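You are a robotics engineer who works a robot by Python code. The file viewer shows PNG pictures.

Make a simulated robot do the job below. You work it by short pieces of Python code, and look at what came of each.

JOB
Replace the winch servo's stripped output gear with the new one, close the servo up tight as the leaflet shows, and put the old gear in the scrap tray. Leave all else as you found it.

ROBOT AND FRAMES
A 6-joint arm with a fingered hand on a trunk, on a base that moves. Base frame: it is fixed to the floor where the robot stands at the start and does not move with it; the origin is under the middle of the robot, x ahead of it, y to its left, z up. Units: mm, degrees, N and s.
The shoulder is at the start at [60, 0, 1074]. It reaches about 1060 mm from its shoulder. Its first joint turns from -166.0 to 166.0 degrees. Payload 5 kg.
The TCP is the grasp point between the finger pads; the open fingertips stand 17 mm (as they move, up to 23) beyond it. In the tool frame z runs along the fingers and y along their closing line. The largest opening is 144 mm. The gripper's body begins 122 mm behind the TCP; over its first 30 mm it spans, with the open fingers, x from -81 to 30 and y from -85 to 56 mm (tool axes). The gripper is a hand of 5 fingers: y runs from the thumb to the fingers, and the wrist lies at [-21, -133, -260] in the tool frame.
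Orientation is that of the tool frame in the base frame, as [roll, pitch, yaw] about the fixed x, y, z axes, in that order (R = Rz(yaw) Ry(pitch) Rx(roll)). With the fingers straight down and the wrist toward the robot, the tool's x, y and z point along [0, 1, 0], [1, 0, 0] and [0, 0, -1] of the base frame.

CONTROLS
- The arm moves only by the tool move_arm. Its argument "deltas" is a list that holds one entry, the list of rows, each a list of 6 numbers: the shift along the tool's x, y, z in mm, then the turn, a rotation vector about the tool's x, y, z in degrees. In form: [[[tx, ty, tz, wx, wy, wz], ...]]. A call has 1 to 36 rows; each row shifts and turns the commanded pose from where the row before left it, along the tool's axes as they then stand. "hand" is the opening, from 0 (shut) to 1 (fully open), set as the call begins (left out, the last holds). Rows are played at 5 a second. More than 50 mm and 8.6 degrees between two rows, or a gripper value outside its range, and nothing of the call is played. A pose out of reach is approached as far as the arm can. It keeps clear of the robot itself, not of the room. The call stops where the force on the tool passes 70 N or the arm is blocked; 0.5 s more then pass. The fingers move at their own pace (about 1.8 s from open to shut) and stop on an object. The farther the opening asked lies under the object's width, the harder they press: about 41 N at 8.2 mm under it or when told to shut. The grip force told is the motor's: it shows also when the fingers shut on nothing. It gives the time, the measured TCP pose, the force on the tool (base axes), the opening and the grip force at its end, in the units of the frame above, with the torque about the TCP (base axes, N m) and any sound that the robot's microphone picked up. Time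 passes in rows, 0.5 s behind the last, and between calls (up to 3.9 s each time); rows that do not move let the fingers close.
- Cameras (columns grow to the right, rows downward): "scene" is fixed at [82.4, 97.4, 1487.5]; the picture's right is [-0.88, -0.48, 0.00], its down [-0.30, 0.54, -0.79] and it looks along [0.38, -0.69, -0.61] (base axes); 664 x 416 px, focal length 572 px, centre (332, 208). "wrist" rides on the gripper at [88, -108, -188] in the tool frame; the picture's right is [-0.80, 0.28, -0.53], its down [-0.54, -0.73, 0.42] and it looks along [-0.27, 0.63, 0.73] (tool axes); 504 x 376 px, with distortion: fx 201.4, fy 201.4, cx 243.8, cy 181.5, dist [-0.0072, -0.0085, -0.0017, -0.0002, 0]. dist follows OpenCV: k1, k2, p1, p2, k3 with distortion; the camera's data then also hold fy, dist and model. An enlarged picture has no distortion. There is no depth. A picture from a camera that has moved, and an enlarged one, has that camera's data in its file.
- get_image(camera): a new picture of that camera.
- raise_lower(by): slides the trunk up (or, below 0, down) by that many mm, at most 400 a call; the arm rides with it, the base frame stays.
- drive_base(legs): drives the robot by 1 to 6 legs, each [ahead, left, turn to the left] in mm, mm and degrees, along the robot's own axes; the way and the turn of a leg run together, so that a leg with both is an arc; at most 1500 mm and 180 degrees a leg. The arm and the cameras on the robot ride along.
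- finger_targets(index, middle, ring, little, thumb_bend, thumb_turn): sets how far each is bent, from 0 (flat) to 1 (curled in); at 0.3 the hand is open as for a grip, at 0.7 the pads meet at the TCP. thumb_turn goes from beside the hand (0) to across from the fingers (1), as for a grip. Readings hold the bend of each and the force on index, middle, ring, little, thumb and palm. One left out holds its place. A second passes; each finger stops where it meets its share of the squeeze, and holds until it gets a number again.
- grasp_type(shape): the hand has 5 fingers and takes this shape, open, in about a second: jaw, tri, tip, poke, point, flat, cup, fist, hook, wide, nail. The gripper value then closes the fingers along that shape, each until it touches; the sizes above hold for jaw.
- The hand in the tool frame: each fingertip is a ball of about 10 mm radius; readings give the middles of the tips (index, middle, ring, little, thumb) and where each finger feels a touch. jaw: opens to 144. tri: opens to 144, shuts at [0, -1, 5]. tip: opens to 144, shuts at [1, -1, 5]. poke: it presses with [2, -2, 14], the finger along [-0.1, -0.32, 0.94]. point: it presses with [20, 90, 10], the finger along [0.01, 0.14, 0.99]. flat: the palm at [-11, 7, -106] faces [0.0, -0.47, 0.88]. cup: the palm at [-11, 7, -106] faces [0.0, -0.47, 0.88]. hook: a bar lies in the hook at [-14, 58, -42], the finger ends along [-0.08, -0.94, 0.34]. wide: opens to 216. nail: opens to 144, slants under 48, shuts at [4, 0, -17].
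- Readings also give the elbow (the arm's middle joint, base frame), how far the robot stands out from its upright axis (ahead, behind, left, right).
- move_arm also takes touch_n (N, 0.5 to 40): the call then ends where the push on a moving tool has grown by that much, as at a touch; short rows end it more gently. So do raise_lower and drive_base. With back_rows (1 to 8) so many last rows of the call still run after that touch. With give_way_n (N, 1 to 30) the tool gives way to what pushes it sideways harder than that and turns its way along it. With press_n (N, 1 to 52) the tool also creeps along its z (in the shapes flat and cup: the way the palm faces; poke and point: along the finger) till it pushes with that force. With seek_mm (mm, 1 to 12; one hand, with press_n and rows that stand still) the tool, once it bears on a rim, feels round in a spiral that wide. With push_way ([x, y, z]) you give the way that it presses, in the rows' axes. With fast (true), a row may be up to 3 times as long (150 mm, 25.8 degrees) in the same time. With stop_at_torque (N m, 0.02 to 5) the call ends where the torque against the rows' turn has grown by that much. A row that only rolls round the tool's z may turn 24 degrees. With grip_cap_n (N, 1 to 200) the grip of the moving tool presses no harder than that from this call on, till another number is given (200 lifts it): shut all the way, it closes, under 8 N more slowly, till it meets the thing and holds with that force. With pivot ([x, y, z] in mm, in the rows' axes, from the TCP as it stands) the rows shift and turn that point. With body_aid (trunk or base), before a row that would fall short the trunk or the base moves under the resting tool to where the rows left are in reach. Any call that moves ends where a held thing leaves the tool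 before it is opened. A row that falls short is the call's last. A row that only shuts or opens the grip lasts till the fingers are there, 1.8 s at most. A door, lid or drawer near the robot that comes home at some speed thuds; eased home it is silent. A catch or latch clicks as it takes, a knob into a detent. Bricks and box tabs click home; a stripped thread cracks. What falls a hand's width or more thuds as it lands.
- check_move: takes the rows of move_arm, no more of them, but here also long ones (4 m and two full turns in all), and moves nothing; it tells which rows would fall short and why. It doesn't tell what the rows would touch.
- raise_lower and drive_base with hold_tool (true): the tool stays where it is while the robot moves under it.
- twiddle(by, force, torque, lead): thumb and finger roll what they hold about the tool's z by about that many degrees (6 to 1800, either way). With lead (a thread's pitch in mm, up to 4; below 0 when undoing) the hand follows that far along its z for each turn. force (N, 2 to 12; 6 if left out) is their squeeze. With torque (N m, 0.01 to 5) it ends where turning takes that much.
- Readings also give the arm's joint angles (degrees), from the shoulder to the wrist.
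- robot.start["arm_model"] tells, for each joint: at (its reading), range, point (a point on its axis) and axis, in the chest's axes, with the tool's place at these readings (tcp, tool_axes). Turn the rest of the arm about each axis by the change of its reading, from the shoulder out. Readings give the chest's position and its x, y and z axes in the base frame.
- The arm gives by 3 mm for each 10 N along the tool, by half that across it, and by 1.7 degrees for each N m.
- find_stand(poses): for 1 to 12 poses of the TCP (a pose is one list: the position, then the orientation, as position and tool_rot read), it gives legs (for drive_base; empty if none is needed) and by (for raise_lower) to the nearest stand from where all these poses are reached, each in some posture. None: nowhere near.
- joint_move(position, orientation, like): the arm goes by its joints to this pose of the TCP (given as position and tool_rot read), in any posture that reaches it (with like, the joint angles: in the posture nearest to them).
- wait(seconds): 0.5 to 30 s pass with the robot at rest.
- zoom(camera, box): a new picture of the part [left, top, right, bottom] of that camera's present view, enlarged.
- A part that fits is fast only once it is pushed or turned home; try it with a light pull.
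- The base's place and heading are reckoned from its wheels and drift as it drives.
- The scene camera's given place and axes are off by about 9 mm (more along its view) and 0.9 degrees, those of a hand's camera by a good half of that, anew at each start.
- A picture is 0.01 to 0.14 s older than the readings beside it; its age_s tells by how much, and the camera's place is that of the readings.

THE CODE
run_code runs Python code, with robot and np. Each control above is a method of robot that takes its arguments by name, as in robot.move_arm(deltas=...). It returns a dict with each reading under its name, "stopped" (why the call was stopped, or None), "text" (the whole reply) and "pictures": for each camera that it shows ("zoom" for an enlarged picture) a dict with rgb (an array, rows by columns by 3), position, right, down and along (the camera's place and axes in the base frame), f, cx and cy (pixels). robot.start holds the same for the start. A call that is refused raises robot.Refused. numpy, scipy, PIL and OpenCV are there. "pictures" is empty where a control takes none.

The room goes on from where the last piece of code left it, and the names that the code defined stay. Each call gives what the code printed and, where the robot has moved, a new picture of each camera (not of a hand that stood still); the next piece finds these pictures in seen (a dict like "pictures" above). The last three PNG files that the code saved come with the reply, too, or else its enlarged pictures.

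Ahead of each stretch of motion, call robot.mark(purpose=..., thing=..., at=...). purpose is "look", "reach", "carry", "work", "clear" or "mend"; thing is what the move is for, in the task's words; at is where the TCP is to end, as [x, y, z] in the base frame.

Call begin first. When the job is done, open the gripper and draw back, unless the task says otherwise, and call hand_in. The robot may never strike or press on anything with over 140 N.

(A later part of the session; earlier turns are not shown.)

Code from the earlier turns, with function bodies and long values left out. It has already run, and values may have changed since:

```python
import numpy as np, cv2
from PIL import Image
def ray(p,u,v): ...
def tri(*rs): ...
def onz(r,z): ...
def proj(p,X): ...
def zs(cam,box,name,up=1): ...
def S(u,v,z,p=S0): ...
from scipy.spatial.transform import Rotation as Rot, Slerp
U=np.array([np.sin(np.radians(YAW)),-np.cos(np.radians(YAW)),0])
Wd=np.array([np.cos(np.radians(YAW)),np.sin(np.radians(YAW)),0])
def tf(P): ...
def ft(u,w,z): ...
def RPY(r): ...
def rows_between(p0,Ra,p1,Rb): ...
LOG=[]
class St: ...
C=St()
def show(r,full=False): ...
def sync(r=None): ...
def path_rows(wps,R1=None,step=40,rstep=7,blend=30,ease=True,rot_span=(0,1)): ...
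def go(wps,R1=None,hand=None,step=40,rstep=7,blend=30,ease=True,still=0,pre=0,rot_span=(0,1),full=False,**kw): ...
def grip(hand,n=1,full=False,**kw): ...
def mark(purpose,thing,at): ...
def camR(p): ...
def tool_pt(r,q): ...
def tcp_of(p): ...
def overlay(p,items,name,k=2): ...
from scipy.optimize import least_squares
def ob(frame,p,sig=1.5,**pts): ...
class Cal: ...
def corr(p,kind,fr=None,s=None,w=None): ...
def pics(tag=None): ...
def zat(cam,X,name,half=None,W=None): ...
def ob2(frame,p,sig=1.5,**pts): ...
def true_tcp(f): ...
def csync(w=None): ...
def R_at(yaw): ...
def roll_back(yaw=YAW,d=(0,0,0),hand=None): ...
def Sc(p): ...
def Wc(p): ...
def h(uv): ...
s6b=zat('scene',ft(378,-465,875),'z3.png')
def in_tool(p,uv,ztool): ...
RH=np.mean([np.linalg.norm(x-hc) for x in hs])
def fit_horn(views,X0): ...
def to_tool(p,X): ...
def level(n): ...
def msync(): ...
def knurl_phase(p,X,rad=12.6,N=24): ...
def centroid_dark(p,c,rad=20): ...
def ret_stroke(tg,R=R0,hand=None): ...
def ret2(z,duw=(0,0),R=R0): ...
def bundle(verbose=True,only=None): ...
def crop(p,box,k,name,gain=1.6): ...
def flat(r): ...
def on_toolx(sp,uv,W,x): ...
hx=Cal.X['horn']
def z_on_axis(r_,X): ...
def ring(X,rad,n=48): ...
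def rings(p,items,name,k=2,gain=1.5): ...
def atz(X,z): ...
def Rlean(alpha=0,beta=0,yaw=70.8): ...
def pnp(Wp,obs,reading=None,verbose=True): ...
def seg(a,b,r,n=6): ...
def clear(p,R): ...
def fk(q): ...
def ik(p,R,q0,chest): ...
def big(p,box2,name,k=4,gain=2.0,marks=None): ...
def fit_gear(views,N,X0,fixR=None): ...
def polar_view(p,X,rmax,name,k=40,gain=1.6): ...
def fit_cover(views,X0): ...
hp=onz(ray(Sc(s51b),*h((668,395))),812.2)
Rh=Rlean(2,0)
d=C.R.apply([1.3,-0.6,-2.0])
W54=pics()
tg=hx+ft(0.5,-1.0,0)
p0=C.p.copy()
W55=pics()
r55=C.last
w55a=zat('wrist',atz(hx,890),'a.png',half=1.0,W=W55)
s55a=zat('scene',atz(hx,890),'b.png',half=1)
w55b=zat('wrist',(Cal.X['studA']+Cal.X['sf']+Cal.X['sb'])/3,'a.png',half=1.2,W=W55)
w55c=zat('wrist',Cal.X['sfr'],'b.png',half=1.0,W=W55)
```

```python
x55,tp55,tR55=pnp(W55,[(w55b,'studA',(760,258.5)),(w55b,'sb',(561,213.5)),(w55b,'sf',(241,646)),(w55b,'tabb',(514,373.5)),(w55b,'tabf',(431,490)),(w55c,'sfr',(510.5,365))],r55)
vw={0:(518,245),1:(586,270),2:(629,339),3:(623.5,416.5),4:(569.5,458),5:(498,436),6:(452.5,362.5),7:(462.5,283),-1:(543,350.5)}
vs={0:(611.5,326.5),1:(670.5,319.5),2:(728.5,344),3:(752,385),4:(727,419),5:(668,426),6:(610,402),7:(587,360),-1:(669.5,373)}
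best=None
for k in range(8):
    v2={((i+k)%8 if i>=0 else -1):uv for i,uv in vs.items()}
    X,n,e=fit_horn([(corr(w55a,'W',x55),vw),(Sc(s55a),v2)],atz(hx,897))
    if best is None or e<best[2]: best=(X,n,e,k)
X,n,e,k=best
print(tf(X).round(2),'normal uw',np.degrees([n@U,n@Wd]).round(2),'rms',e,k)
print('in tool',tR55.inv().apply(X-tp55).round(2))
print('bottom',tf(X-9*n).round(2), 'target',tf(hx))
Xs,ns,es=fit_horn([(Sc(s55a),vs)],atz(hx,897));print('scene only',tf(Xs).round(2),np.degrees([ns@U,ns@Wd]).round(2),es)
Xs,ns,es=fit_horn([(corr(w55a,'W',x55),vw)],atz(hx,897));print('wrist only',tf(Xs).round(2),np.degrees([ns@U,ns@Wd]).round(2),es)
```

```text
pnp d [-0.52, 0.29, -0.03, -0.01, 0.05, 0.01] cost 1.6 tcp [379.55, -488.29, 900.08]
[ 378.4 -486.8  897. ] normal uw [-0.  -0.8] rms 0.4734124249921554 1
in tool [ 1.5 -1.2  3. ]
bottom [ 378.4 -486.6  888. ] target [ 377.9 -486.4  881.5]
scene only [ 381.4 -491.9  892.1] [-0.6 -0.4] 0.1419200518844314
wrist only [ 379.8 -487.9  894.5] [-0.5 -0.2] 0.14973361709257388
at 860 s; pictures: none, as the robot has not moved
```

```python
for z in (870,873,877): print(z,(np.array(proj(Sc(s55a),atz(hx,z)))*2).round(1))
p0=C.p.copy()
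tg=p0+ft(-0.5,0.3,-15.5)
mark('carry','horn',tg)
r=go([p0+ft(-0.5,0.3,-3),tg],Rh,step=1.5,blend=1,ease=False,touch_n=3)
W56=pics();r56=C.last
w56a=zat('wrist',atz(hx,885),'a.png',half=1.0,W=W56)
s56a=zat('scene',atz(hx,890),'b.png',half=1)
```

```text
870 [639.1 529.2]
873 [642.7 512.6]
877 [647.5 490.4]
t 862.6 stop: stopped in row 11: the force on the tool changed by as much as was asked; the commanded pose now lies on the row's line, as far along as the tool got | uwz [377.08, -485.83, 886.7] rot [178.1, -0.1, 70.7] F [-0.9, -1.0, 1.4] M [0.01, 0.0, -0.03] gap 24.2 grip 15.9 ff [14.7, 0.0, 0.0, 0.0, 15.1, 0.0]
  extra {'touch': [[0.4, 13.5, 5.6], None, None, None, [2.1, -15.3, 5.1]], "joints allow a turn about the tool's z of": [50.0, -60.0], 'stopped in row 11': "the force on the tool changed by as much as was asked; the commanded pose now lies on the row's line, as far along as the tool got"}
  tips [0.8, 20.8, 4.8] [0.8, -23.5, 4.7] chest z 1074.2
  rows 11 cmd uwz [377.08, -485.83, 886.7]
settled uwz [378.99, -487.31, 888.14] [178.03, -0.18, 70.81]
at 863 s; pictures: scene, wrist, a.png, b.png
```

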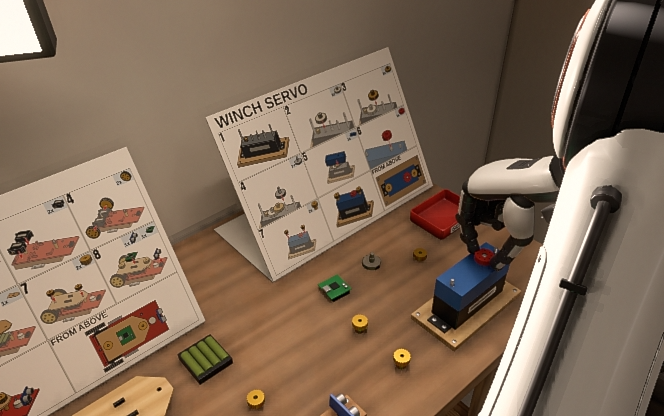

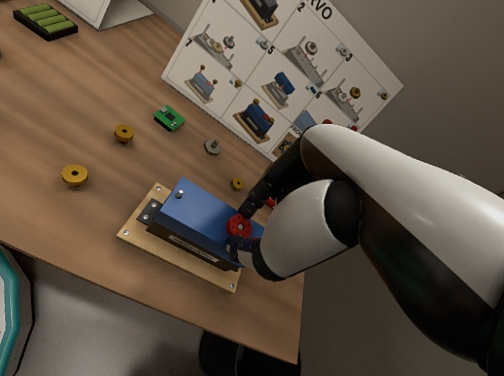

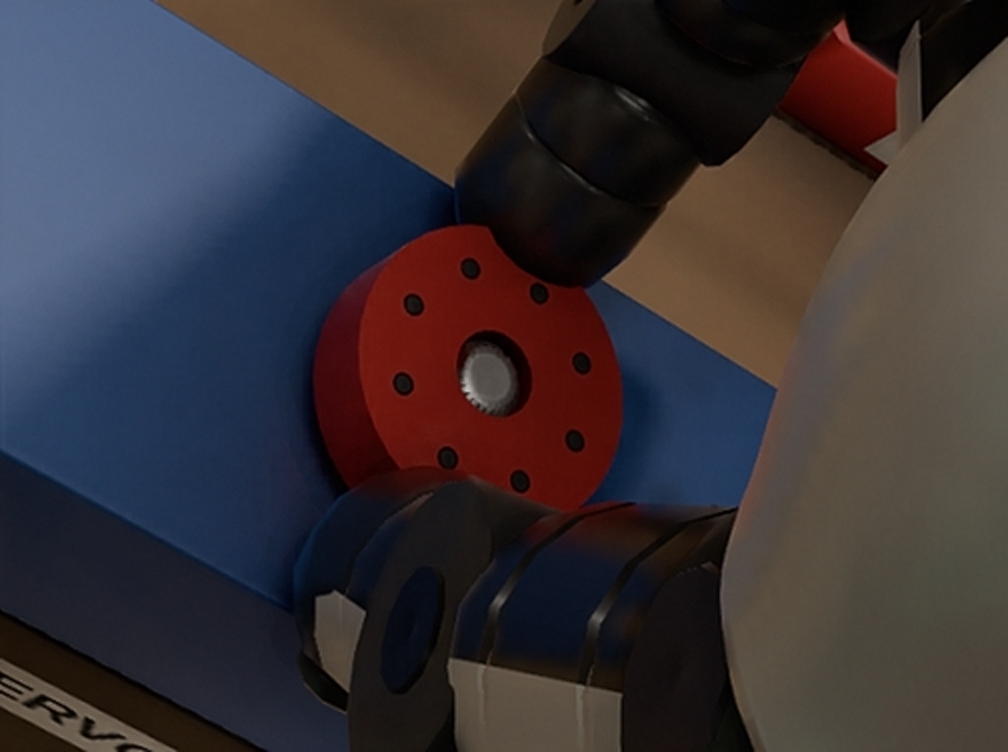

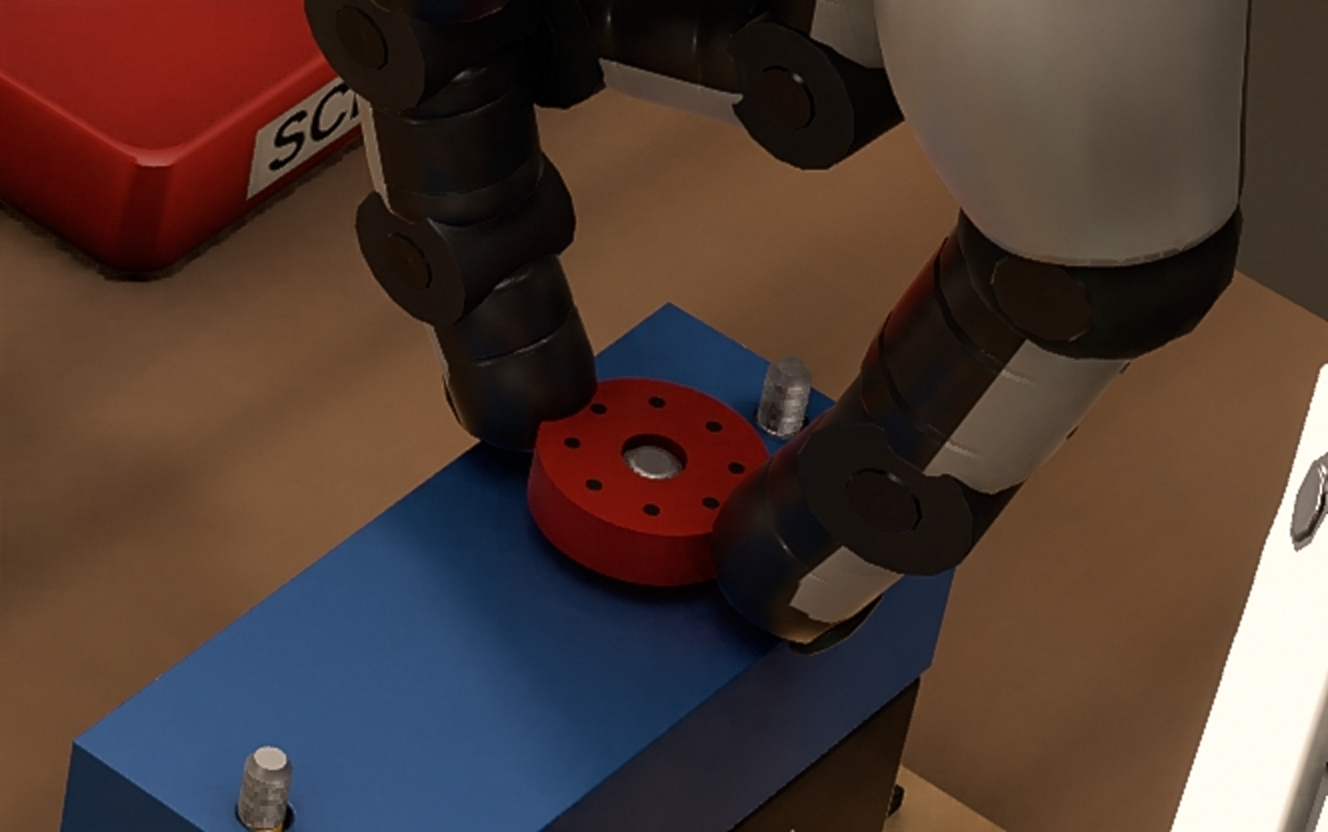

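```python
def horn_z(p,holes):
    def res(x):
        R=Rot.from_rotvec([x[2],x[3],0],degrees=True);o=[]
        for k,uv in holes.items():
            a=np.radians(x[1]-45*k)
            q=np.zeros(3) if k<0 else RH*np.array([np.cos(a),np.sin(a),0])
            o.append(proj(Sc(p),atz(hx,x[0])+x[4]*np.array(p['right'])+R.apply(q))-h(uv))
        return np.concatenate(o)
    b=min((least_squares(res,[882,a,0,0,0]) for a in range(0,360,60)),key=lambda o:o.cost)
    return b.x.round(2),np.sqrt(np.mean(b.fun**2)).round(2)
print(horn_z(s56a,{0:(598,408.5),1:(656.5,402),2:(713.5,426.5),3:(736,468),4:(710,502),5:(651.5,510),6:(594,484.5),7:(572,442.5)}))
# the old picture, warped into the same zoom
def rewarp(src,dst):
    H,Wd_=dst['rgb'].shape[:2]
    Kd=np.array([[dst['f'],0,dst['cx']],[0,dst['f'],dst['cy']],[0,0,1.]]);Ks=np.array([[src['f'],0,src['cx']],[0,src['f'],src['cy']],[0,0,1.]])
    M=Ks@camR(src).T@camR(dst)@np.linalg.inv(Kd)
    T=np.array([[1,0,.5],[0,1,.5],[0,0,1]]);M=np.linalg.inv(T)@M@T
    return cv2.warpPerspective(src['rgb'],M,(Wd_,H),flags=cv2.INTER_CUBIC|cv2.WARP_INVERSE_MAP)
Image.fromarray(cv2.resize(rewarp(s6b,s56a),None,fx=2,fy=2,interpolation=cv2.INTER_CUBIC)).save('a.png')
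```

```text
(array([883.2, -29.4,   0.1,  -0.3,  -0.1]), np.float64(0.22))
at 863 s; pictures: a.png
```

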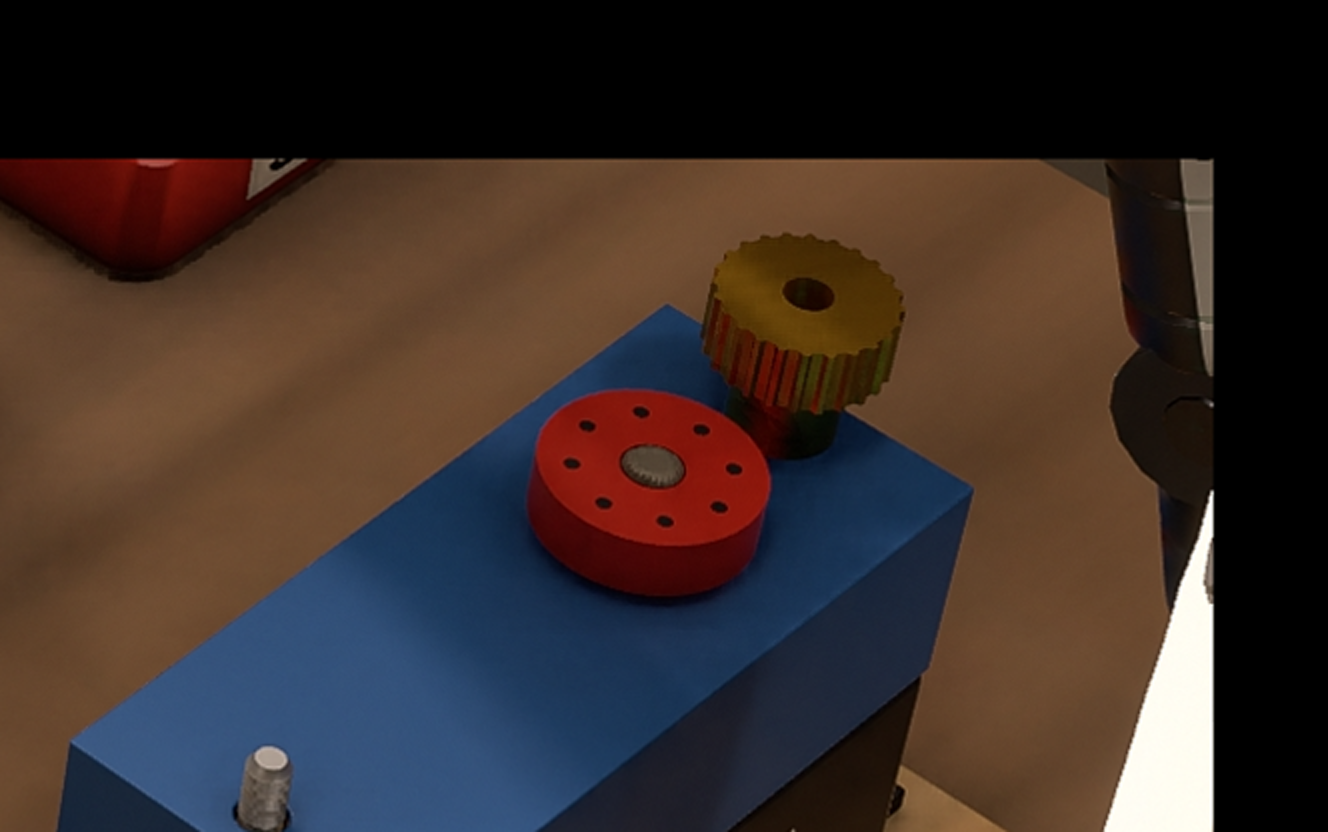

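```python
p0=atz(tg,C.p[2])
mark('work','horn',atz(tg,884.5))
r=go([atz(tg,C.p[2]-7)],Rh,step=1.0,ease=False,touch_n=12,grip_cap_n=25,still=1)
print(r['text'][:900])
W57=pics();r57=C.last
w57a=zat('wrist',atz(hx,885),'a.png',half=1.0,W=W57)
s57a=zat('scene',atz(hx,890),'b.png',half=1)
```

```text
t 864.7 stop: stopped in row 8: the force on the tool changed by as much as was asked; the commanded pose now lies on the row's line, as far along as the tool got | uwz [377.2, -488.87, 887.5] rot [178.4, 0.0, 70.6] F [1.5, 0.3, 2.6] M [0.04, 0.08, -0.01] gap 23.7 grip 25.2 ff [25.4, 0.1, 0.0, 0.1, 28.8, 0.1]
  extra {'touch': [[-0.1, 14.9, 5.5], None, None, None, [0.8, -16.4, 4.6]], "joints allow a turn about the tool's z of": [50.0, -60.0], 'stopped in row 8': "the force on the tool changed by as much as was asked; the commanded pose now lies on the row's line, as far along as the tool got"}
  tips [0.3, 21.1, 6.0] [0.1, -22.1, 3.6] chest z 1074.2
  rows 9 cmd uwz [377.2, -488.87, 887.5]
time_s: 864.7
position: [193.4, -586.4, 887.5]
tool_rot: [178.4, 0.0, 70.6]
wrist_force: [1.5, 0.3, 2.6]
moment: [0.04, 0.08, -0.01]
finger_gap: 23.7
grip_force: 25.2
shape: tip
bend: [0.63, 1.0, 1.0, 1.0, 0.63, 1.0]
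finger forces: [25.4, 0.1, 0.0, 0.1, 28.8, 0.1]
fingertips: [[0.3, 21.1, 6.0], [-12.0, -4.5, -83.7], [-35.4, -5.9, -92.9], [-51.8, -8.2, -100.5], [0.1, -22.1, 3.6]]
touch: [[-0.1, 14.9, 5.5], -, -, -, [0.8, -16.4, 4.6]]
joint angles: [90.6, 29.6, 0.0, 97.6, 33.9, 59.2, -119.0]
elbow: [57.5, -209.4, 1360.6]
joints allow a turn about the tool's z of: [50.0, -60.0]
trunk travel left (down, up): [-483.0, 107.0]
robot x, y, heading: [-0.9, 2.2, -0.1]
stands out: [319.0, 319.0, 319.0, 680.0]
chest position: [-0.4, -1.2, 1074.2]
chest axes: [[1.0, 0.0001, 0.0003], [-0.0001, 1.0, 0.0012], [-0.0003, -0.0012, 1.0]]
stopped in row 8: the force on the tool changed by as much as was aske
settled uwz [378.35, -490.08, 886.57] [178.3, -0.14, 70.68]
at 865 s; pictures: scene, wrist, a.png, b.png
```

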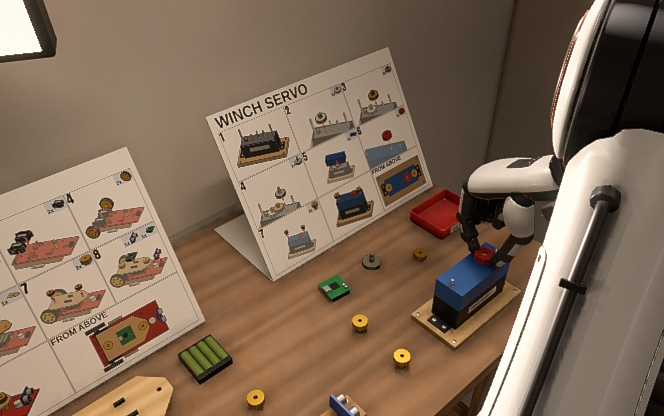

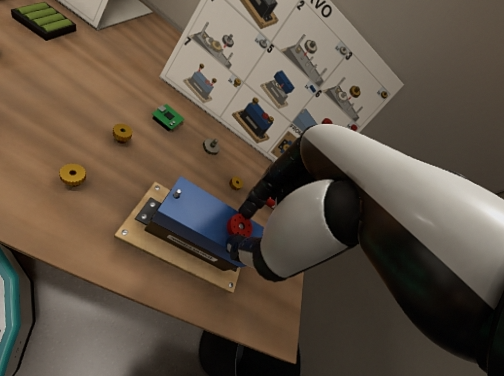

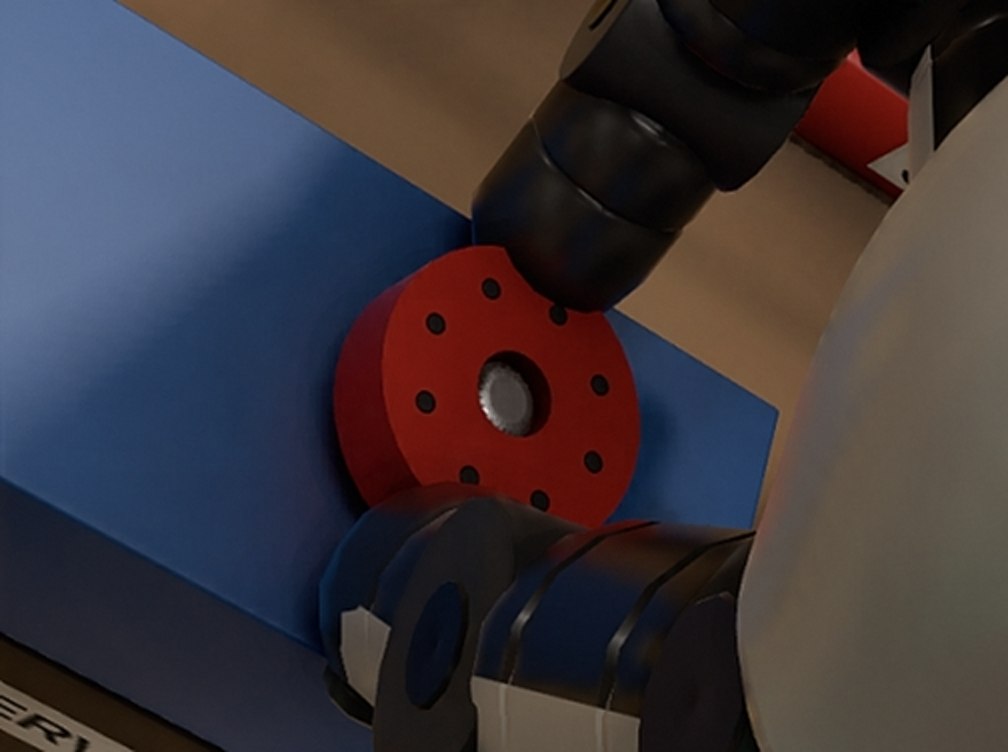

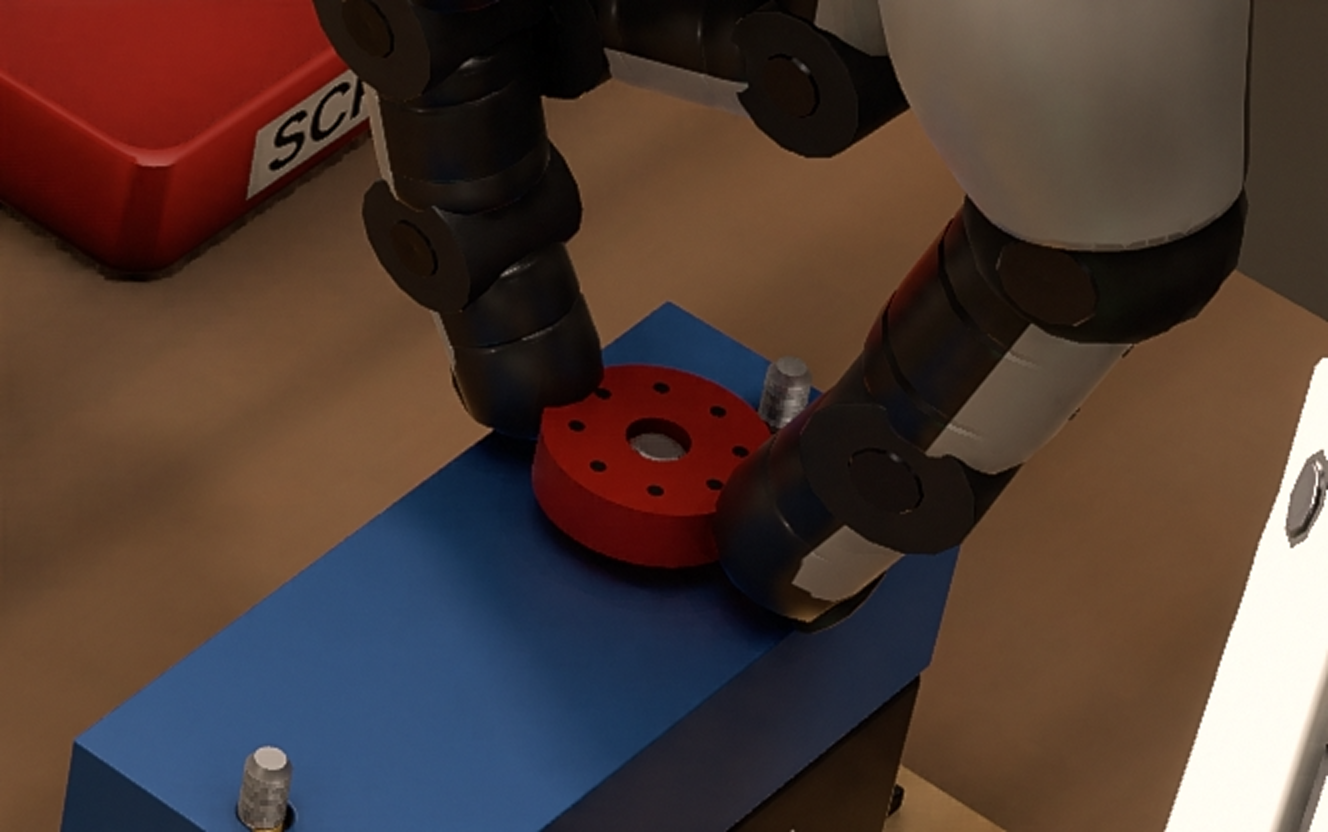

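```python
w57b=zat('wrist',(Cal.X['studA']+Cal.X['sf']+Cal.X['sb'])/3,'a.png',half=1.2,W=W57)
w57c=zat('wrist',Cal.X['sfr'],'b.png',half=1.0,W=W57)
s57c=zat('scene',ft(378,-463,850),'c.png',half=1.6)
for n in ('studA','sb','sf','tabb','tabf'): print(n,(np.array(proj(corr(w57b,'W'),Cal.X[n]))*2).round(0))
print('sfr',(np.array(proj(corr(w57c,'W'),Cal.X['sfr']))*2).round(0))
```

```text
studA [770. 250.]
sb [555. 220.]
sf [226. 660.]
tabb [508. 382.]
tabf [422. 501.]
sfr [505. 372.]
at 865 s; pictures: a.png, b.png, c.png
```

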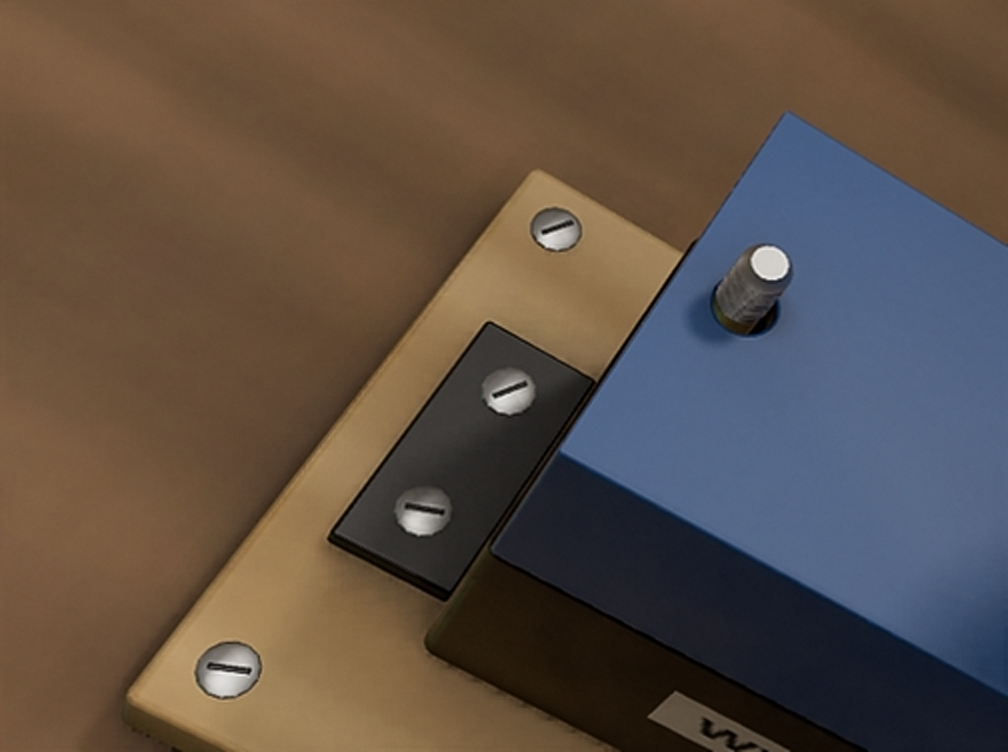

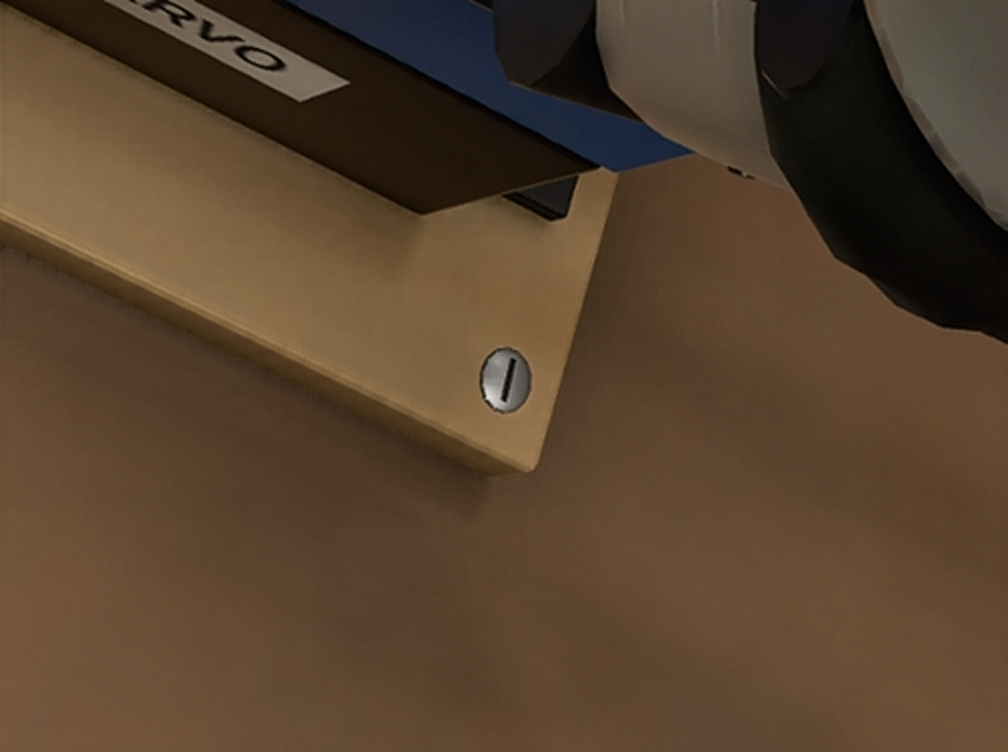

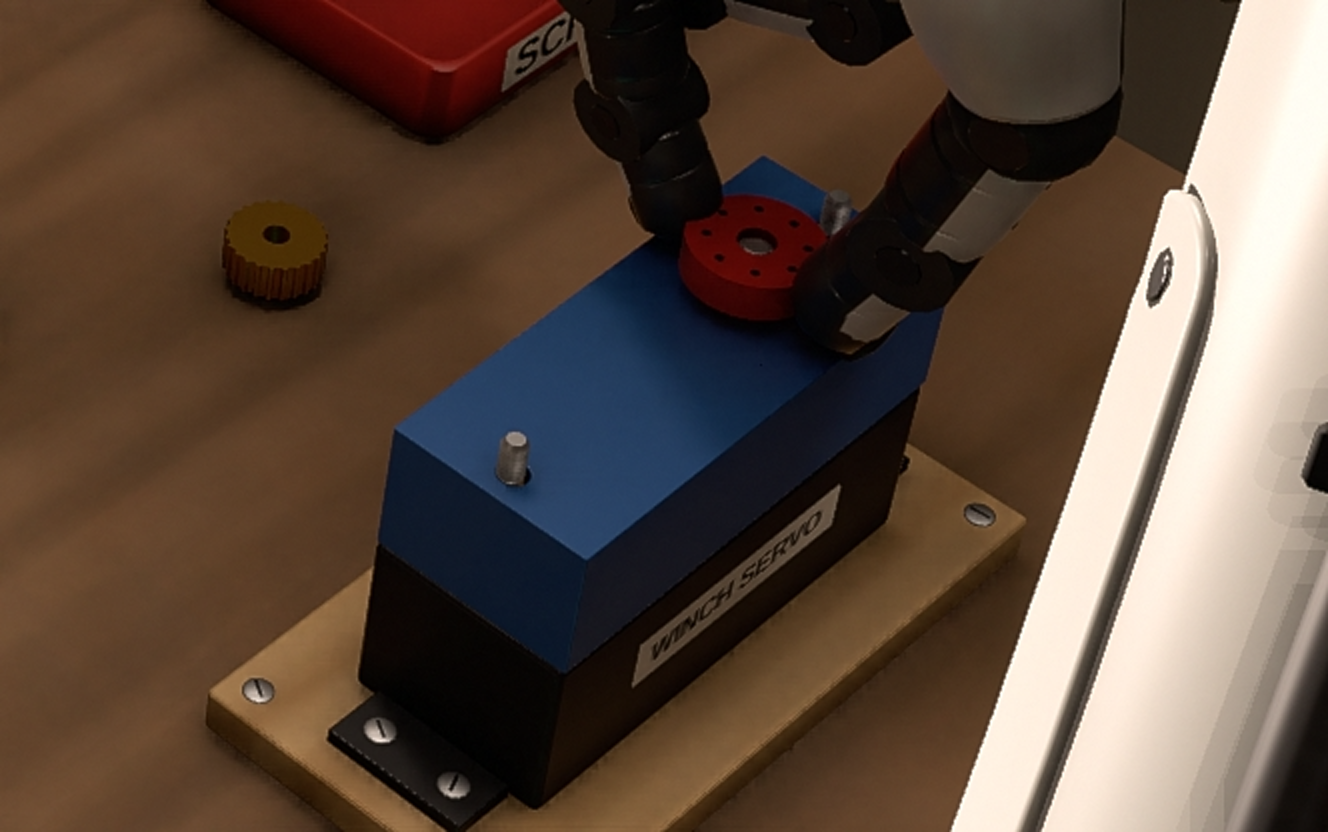

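```python
x57,tp57,tR57=pnp(W57,[(w57b,'studA',(770,262.5)),(w57b,'sb',(557,227)),(w57b,'sf',(229,669)),(w57b,'tabb',(510,390)),(w57b,'tabf',(425,510)),(w57c,'sfr',(508,379))],r57)
vw={0:(491,288),1:(558,315),2:(599.5,384.5),3:(593,461.5),4:(540,500),5:(469,475.5),6:(425.5,401.5),7:(435.5,323)}
vs={1:(603,393.5),2:(661,387),3:(718,411.5),4:(740,451),5:(714.5,484.5),6:(655.5,490.5),7:(598,466),0:(576.5,426)}
X,n,e=fit_horn([(corr(w57a,'W',x57),vw),(Sc(s57a),vs)],atz(hx,885))
print(tf(X).round(2),'normal uw',np.degrees([n@U,n@Wd]).round(2),'rms',e)
print('in tool',tR57.inv().apply(X-tp57).round(2))
Xt=tri([(corr(w57a,'W',x57),h((509,398))),(Sc(s57a),h((658,446)))]) if False else None
```

```text
pnp d [0.82, 0.56, 0.73, 0.1, 0.04, -0.05] cost 3.1 tcp [378.94, -489.27, 887.3]
[ 378.9 -488.4  884.1] normal uw [ 1.4 -1.4] rms 0.4843227961105364
in tool [ 0.9 -0.2  3.1]
at 865 s; pictures: none, as the robot has not moved
```

```python
seenk=set()
for r_ in LOG:
    if r_['shape']=='tip':
        k=(round(r_['finger_gap']),round(r_['grip_force']/5))
        if k not in seenk:
            seenk.add(k);print(r_['time_s'],r_['finger_gap'],r_['grip_force'],r_['fingertips'][0],r_['fingertips'][4])
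print()
for r_ in LOG:
    if 395<r_['time_s']<470 or True:
        F=np.array(r_['wrist_force'])
        if abs(F[2])>5: print(r_['time_s'],r_['shape'],tf(np.array(r_['position'])).round(1),F,r_['finger_gap'],r_['grip_force'],{k:v for k,v in r_.items() if 'sound' in k or 'hear' in k})
```

```text
0.9 140.0 0.0 [0.8, 76.3, 6.1] [-0.5, -83.4, 3.1]
4.0 46.5 0.1 [0.8, 35.3, 6.1] [-0.7, -35.6, 5.1]
5.5 37.2 0.1 [0.3, 28.0, 6.2] [0.2, -29.7, 4.0]
6.2 31.2 13.4 [1.0, 20.7, 5.4] [0.0, -23.6, 2.5]
77.6 34.6 0.0 [0.1, 27.5, 5.3] [0.4, -28.8, 4.2]
149.3 31.1 0.0 [0.7, 25.3, 6.5] [-0.4, -25.4, 4.4]
220.4 27.4 0.1 [0.7, 25.3, 6.5] [0.1, -25.7, 4.8]
276.2 20.9 7.6 [1.4, 19.6, 5.3] [1.2, -21.5, 4.2]
279.2 18.5 41.0 [2.6, 18.9, 4.8] [-0.5, -19.7, 4.1]
284.0 40.1 0.0 [-0.1, 30.1, 6.2] [-0.2, -31.5, 4.0]
311.8 137.0 0.1 [0.8, 80.2, 3.9] [0.1, -81.6, 2.6]
315.9 34.5 0.0 [1.0, 28.2, 6.2] [0.0, -29.0, 4.0]
319.1 35.7 0.1 [1.0, 28.2, 6.2] [0.0, -29.0, 4.0]
320.4 24.0 24.9 [3.4, 22.9, 6.0] [2.6, -24.5, 4.1]
330.4 43.5 0.0 [-0.1, 31.0, 6.4] [0.0, -31.7, 4.0]
333.6 43.3 0.0 [-0.1, 31.0, 6.4] [0.0, -31.7, 4.0]
335.3 30.3 0.1 [0.4, 26.2, 5.9] [-0.2, -26.8, 4.6]
336.8 20.2 17.1 [1.2, 19.6, 4.9] [0.1, -21.4, 4.3]
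418.6 28.9 0.1 [0.1, 25.6, 6.3] [-0.1, -26.3, 3.8]
643.4 27.5 0.1 [1.1, 23.7, 6.1] [-0.3, -24.9, 3.7]
655.5 0.0 8.0 [1.9, 8.4, 6.3] [-0.1, -7.9, 4.5]
658.8 40.6 0.0 [0.4, 30.9, 5.8] [-0.3, -32.3, 4.4]
732.0 26.0 0.0 [0.7, 24.0, 6.6] [0.3, -24.0, 4.7]
736.1 19.6 10.1 [1.3, 20.1, 5.6] [1.1, -20.8, 4.3]
741.3 19.2 9.7 [1.3, 20.1, 5.6] [2.3, -19.8, 4.2]
743.4 21.7 9.9 [1.3, 20.0, 5.4] [-0.1, -20.7, 3.9]
769.1 139.4 0.1 [0.5, 80.7, 3.9] [0.2, -81.6, 2.2]
771.3 20.5 0.0 [1.5, 18.9, 5.3] [0.2, -22.2, 4.5]
774.6 2.7 11.8 [1.5, 11.0, 6.2] [0.4, -14.1, 4.4]
796.8 16.7 0.1 [0.9, 17.9, 6.1] [0.1, -20.1, 4.7]
798.7 1.1 12.3 [2.0, 9.7, 6.3] [-0.2, -14.6, 4.9]
805.6 2.3 11.8 [1.9, 9.3, 5.8] [0.2, -13.1, 4.0]
818.5 20.7 0.1 [1.3, 21.9, 5.9] [-0.6, -21.7, 4.1]
851.6 137.8 0.1 [-0.2, 79.0, 5.3] [0.2, -82.3, 3.1]
856.5 24.3 16.3 [0.8, 20.8, 4.8] [1.3, -24.2, 4.3]

846.8 tri [ 378.3 -464.7  860.3] [0.1 1.5 5.8] 45.0 13.9 {}
at 865 s; pictures: none, as the robot has not moved
```

```python
Rp=Rlean(4.5,0)
mid=np.array([1.0,-1.0,5.3])   # middle between the nearly shut tips
def tcp_for(X,R,q): return X-R.apply(q)
C.p=tp57.copy();C.R=tR57
tg=tcp_for(atz(hx,883.2+10+4.5),Rp,mid)
print(tf(tg))
mark('reach','horn',tg)
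r=go([atz(tg,C.p[2]+3),tg],Rp,hand=38/144,step=8,blend=2,pre=2,still=1)
W58=pics();r58=C.last
w58a=zat('wrist',atz(hx,885),'a.png',half=1.0,W=W58)
s58a=zat('scene',atz(hx,890),'b.png',half=1)
w58b=zat('wrist',(Cal.X['studA']+Cal.X['sf']+Cal.X['sb'])/3,'c.png',half=1.2,W=W58)
```

```text
[ 378.5 -487.4  903.1]
t 867.7 stop: None | uwz [377.81, -485.47, 901.9] rot [175.1, 0.4, 71.0] F [0.7, 0.6, -1.4] M [0.03, 0.04, 0.0] gap 38.2 grip 0.0 ff [0.0, 0.1, 0.0, 0.0, 0.1, 0.0]
  extra {"joints allow a turn about the tool's z of": [50.0, -60.0]}
  tips [0.7, 29.4, 6.1] [-0.1, -30.0, 3.8] chest z 1074.3
  rows 9 cmd uwz [378.52, -487.42, 903.06]
settled uwz [377.93, -487.17, 901.92] [174.95, 0.25, 71.12]
at 868 s; pictures: scene, wrist, a.png, b.png, c.png
```

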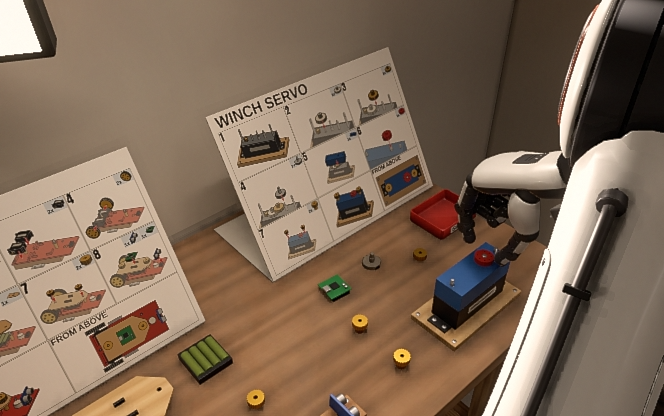

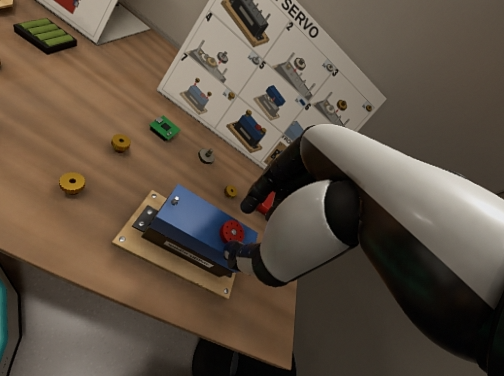

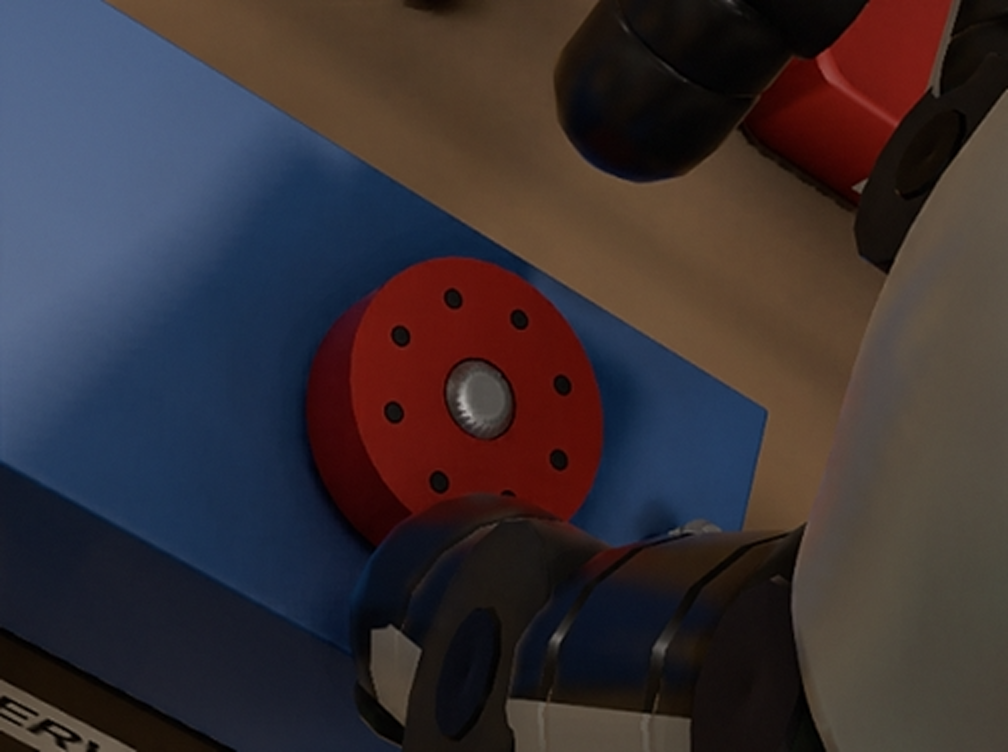

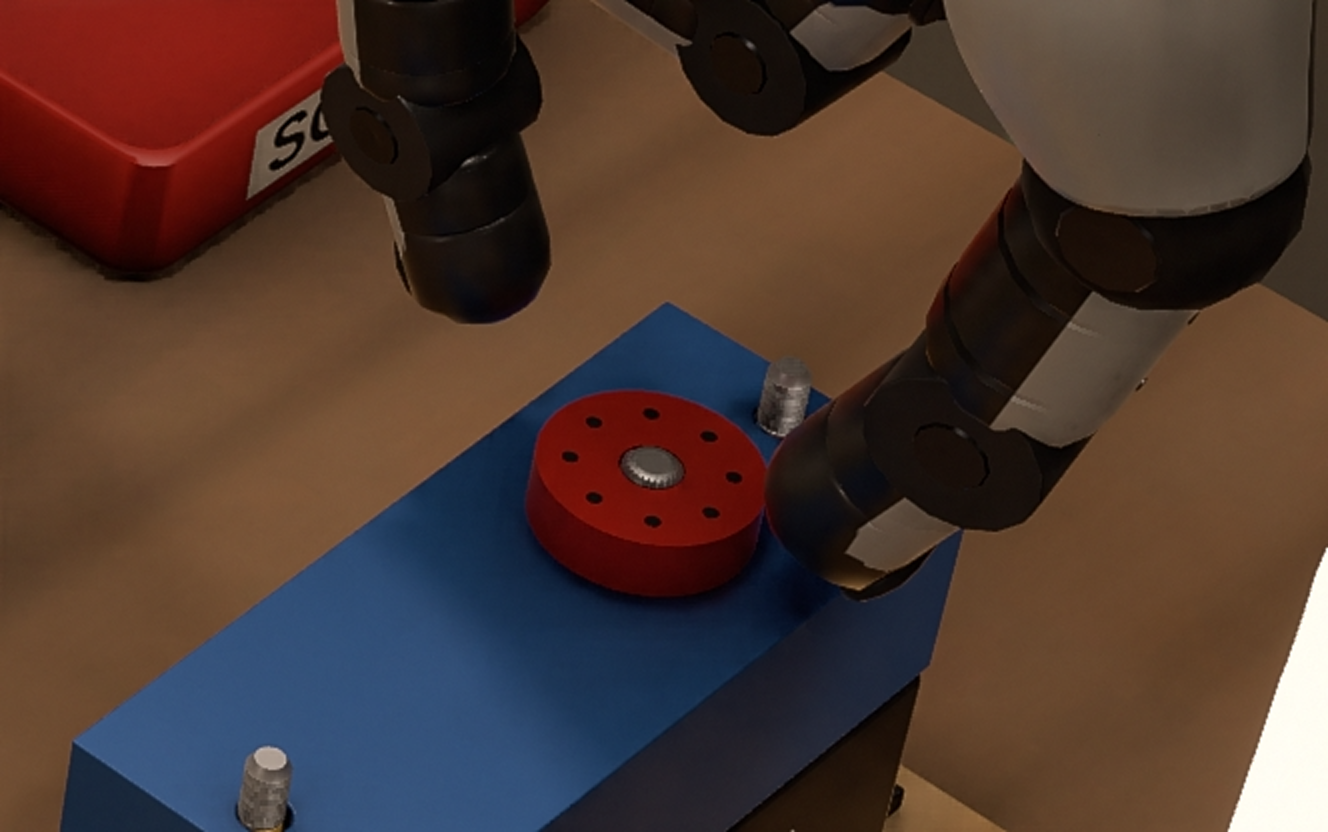

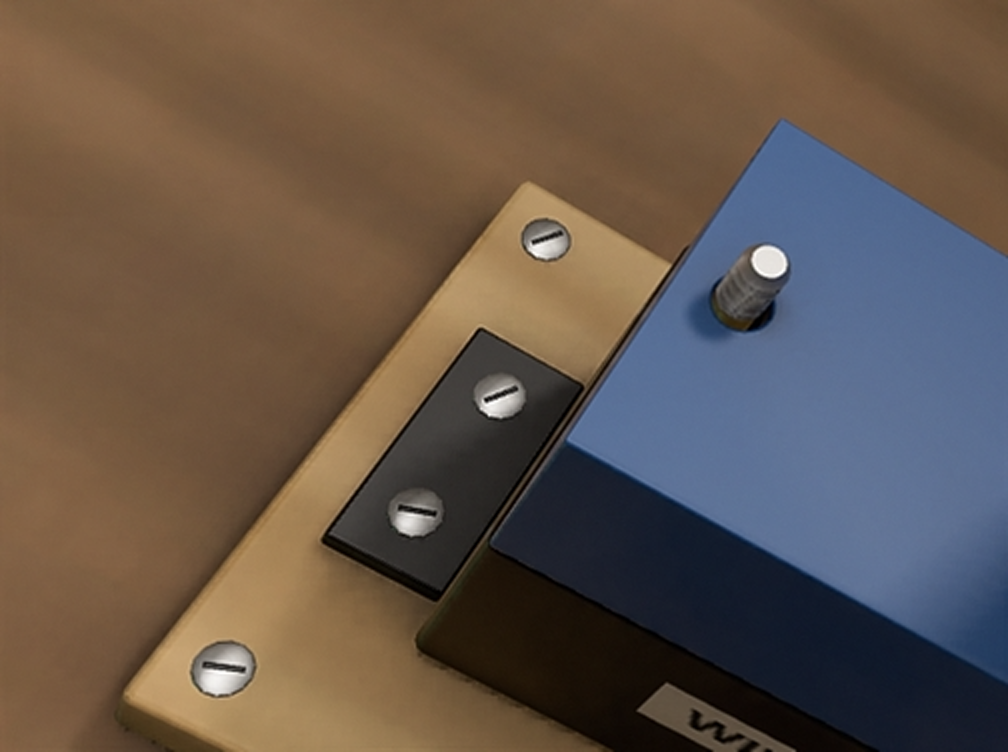

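```python
hv58={0:(594,422),1:(651.5,413.5),2:(709,436.5),3:(733.5,477),4:(710.5,512.5),5:(653,521),6:(594.5,497.5),7:(570,456.5)}
print('now',horn_z(s58a,hv58))
print('orig',horn_z(s58a,{0:(587.5,425.5),1:(641,412),2:(701.5,429.5),3:(734,468.5),4:(719,507),5:(665.5,521),6:(604,503),7:(572,463.5)}))
x58,tp58,tR58=pnp(W58,[(w58b,'studA',(768.5,260.5)),(w58b,'sb',(548,237.5)),(w58b,'sf',(225,667.5)),(w58b,'tabb',(501,394.5)),(w58b,'tabf',(417.5,511)),(w58a,'horn',(482,398))],r58)
print('hx in tool',tR58.inv().apply(atz(hx,tp58[2]-5.3)-tp58).round(2))
for r_ in LOG:
    if 315<r_['time_s']<345: print(r_['time_s'],r_['stopped'] and r_['stopped'][:50],tf(np.array(r_['position'])).round(1),r_['wrist_force'],r_['finger_gap'],r_['grip_force'])
```

```text
now (array([881.1, -27.1,   0.6,   0.1,  -0. ]), np.float64(0.24))
orig (array([881.3, 340.9,   0.4,   0.1,   0.1]), np.float64(0.2))
pnp d [1.2, 0.39, 0.55, 0.09, 0.07, 0.06] cost 4.2 tcp [378.94, -486.4, 902.47]
hx in tool [ 0.  -1.5  5.2]
315.9 None [ 377.1 -488.   895.9] [0.1, 0.0, 1.1] 34.5 0.0
319.1 stopped in row 13: the force on the tool changed b [ 378.9 -486.5  883.9] [-0.7, -1.0, 2.0] 35.7 0.1
320.4 None [ 378.4 -490.2  884.7] [0.3, -5.5, 2.6] 24.0 24.9
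323.1 None [ 378.1 -488.3  904. ] [-0.3, 0.5, -0.5] 23.7 25.4
326.2 None [ 368.5 -298.3  822.8] [-0.1, 0.0, 0.9] 23.7 25.2
328.7 stopped in row 10: the force on the tool changed b [ 368.3 -300.6  816.2] [-0.5, 0.2, 0.7] 23.7 24.9
330.4 None [ 368.3 -300.7  815.8] [0.1, 0.4, 0.9] 43.5 0.0
333.6 None [ 377.5 -518.7  904.5] [-0.1, -0.1, -1.1] 43.3 0.0
335.3 None [ 378.1 -519.8  891.7] [0.3, -0.5, 0.1] 30.3 0.1
336.8 None [ 378.3 -520.   891.5] [-0.7, -3.0, 0.6] 20.2 17.1
343.9 None [ 377.4 -518.3  893.4] [1.2, -0.2, -0.8] 33.5 0.0
at 868 s; pictures: none, as the robot has not moved
```

```python
C.p,C.R=tp58.copy(),tR58
tg=tcp_for(atz(hx,881.2+10+1.2),C.R,mid)
mark('work','horn',tg-ft(0,0,1.2))
r=go([tg],None,hand=3/144,step=2.5,ease=False,pre=2,grip_cap_n=12)
way=C.R.inv().apply([0,0,-1.0])
r=robot.move_arm(deltas=[[[0.]*6]*8],press_n=22,push_way=[float(a) for a in way]);show(r,True)
W59=pics();r59=r
w59a=zat('wrist',atz(hx,885),'a.png',half=1.0,W=W59)
s59a=zat('scene',atz(hx,890),'b.png',half=1)
```

```text
t 870.5 stop: None | uwz [377.05, -487.54, 897.6] rot [175.1, 0.4, 71.0] F [-0.1, -0.5, -0.8] M [-0.01, -0.02, -0.04] gap 0.8 grip 0.1 ff [0.0, 0.0, 0.0, 0.0, 0.2, 0.1]
  extra {'touch': [None, None, None, None, [-0.8, -13.9, 16.4]], "joints allow a turn about the tool's z of": [50.0, -60.0]}
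  tips [0.5, 11.5, 6.5] [-0.5, -12.7, 5.6] chest z 1074.3
  rows 4 cmd uwz [378.48, -487.4, 897.77]
t 872.6 stop: None | uwz [377.23, -487.16, 894.3] rot [175.0, 0.6, 70.8] F [-3.2, 3.0, 22.3] M [0.09, 0.14, -0.05] gap 5.7 grip 11.6 ff [14.6, 0.0, 0.0, 0.0, 25.0, 0.1]
  extra {'mean force': [-2.1, 2.05, 18.64], 'touch': [[0.0, 12.9, 15.8], None, None, None, [-0.9, -14.5, 13.9]], "joints allow a turn about the tool's z of": [50.0, -60.0]}
  tips [2.1, 11.5, 6.6] [0.2, -11.7, 2.9] chest z 1073.8
time_s: 872.6
position: [194.0, -584.8, 894.3]
tool_rot: [175.0, 0.6, 70.8]
wrist_force: [-3.2, 3.0, 22.3]
mean force: [-2.1, 2.05, 18.64]
moment: [0.09, 0.14, -0.05]
finger_gap: 5.7
grip_force: 11.6
shape: tip
bend: [0.68, 1.0, 1.0, 1.0, 0.68, 1.0]
finger forces: [14.6, 0.0, 0.0, 0.0, 25.0, 0.1]
fingertips: [[2.1, 11.5, 6.6], [-11.8, -4.9, -81.6], [-36.3, -8.7, -91.8], [-52.4, -7.9, -98.2], [0.2, -11.7, 2.9]]
touch: [[0.0, 12.9, 15.8], -, -, -, [-0.9, -14.5, 13.9]]
joint angles: [91.9, 28.9, 0.0, 99.1, 37.8, 60.5, -124.3]
elbow: [53.2, -206.1, 1365.0]
joints allow a turn about the tool's z of: [50.0, -60.0]
trunk travel left (down, up): [-483.0, 107.0]
robot x, y, heading: [-0.9, 2.2, -0.1]
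stands out: [319.0, 319.0, 319.0, 676.0]
chest position: [-1.2, -0.8, 1073.8]
chest axes: [[1.0, 0.0, 0.0008], [0.0, 1.0, 0.0002], [-0.0008, -0.0002, 1.0]]
settled uwz [380.1, -487.12, 895.31] [174.96, 0.38, 70.99]
at 873 s; pictures: scene, wrist, a.png, b.png
```

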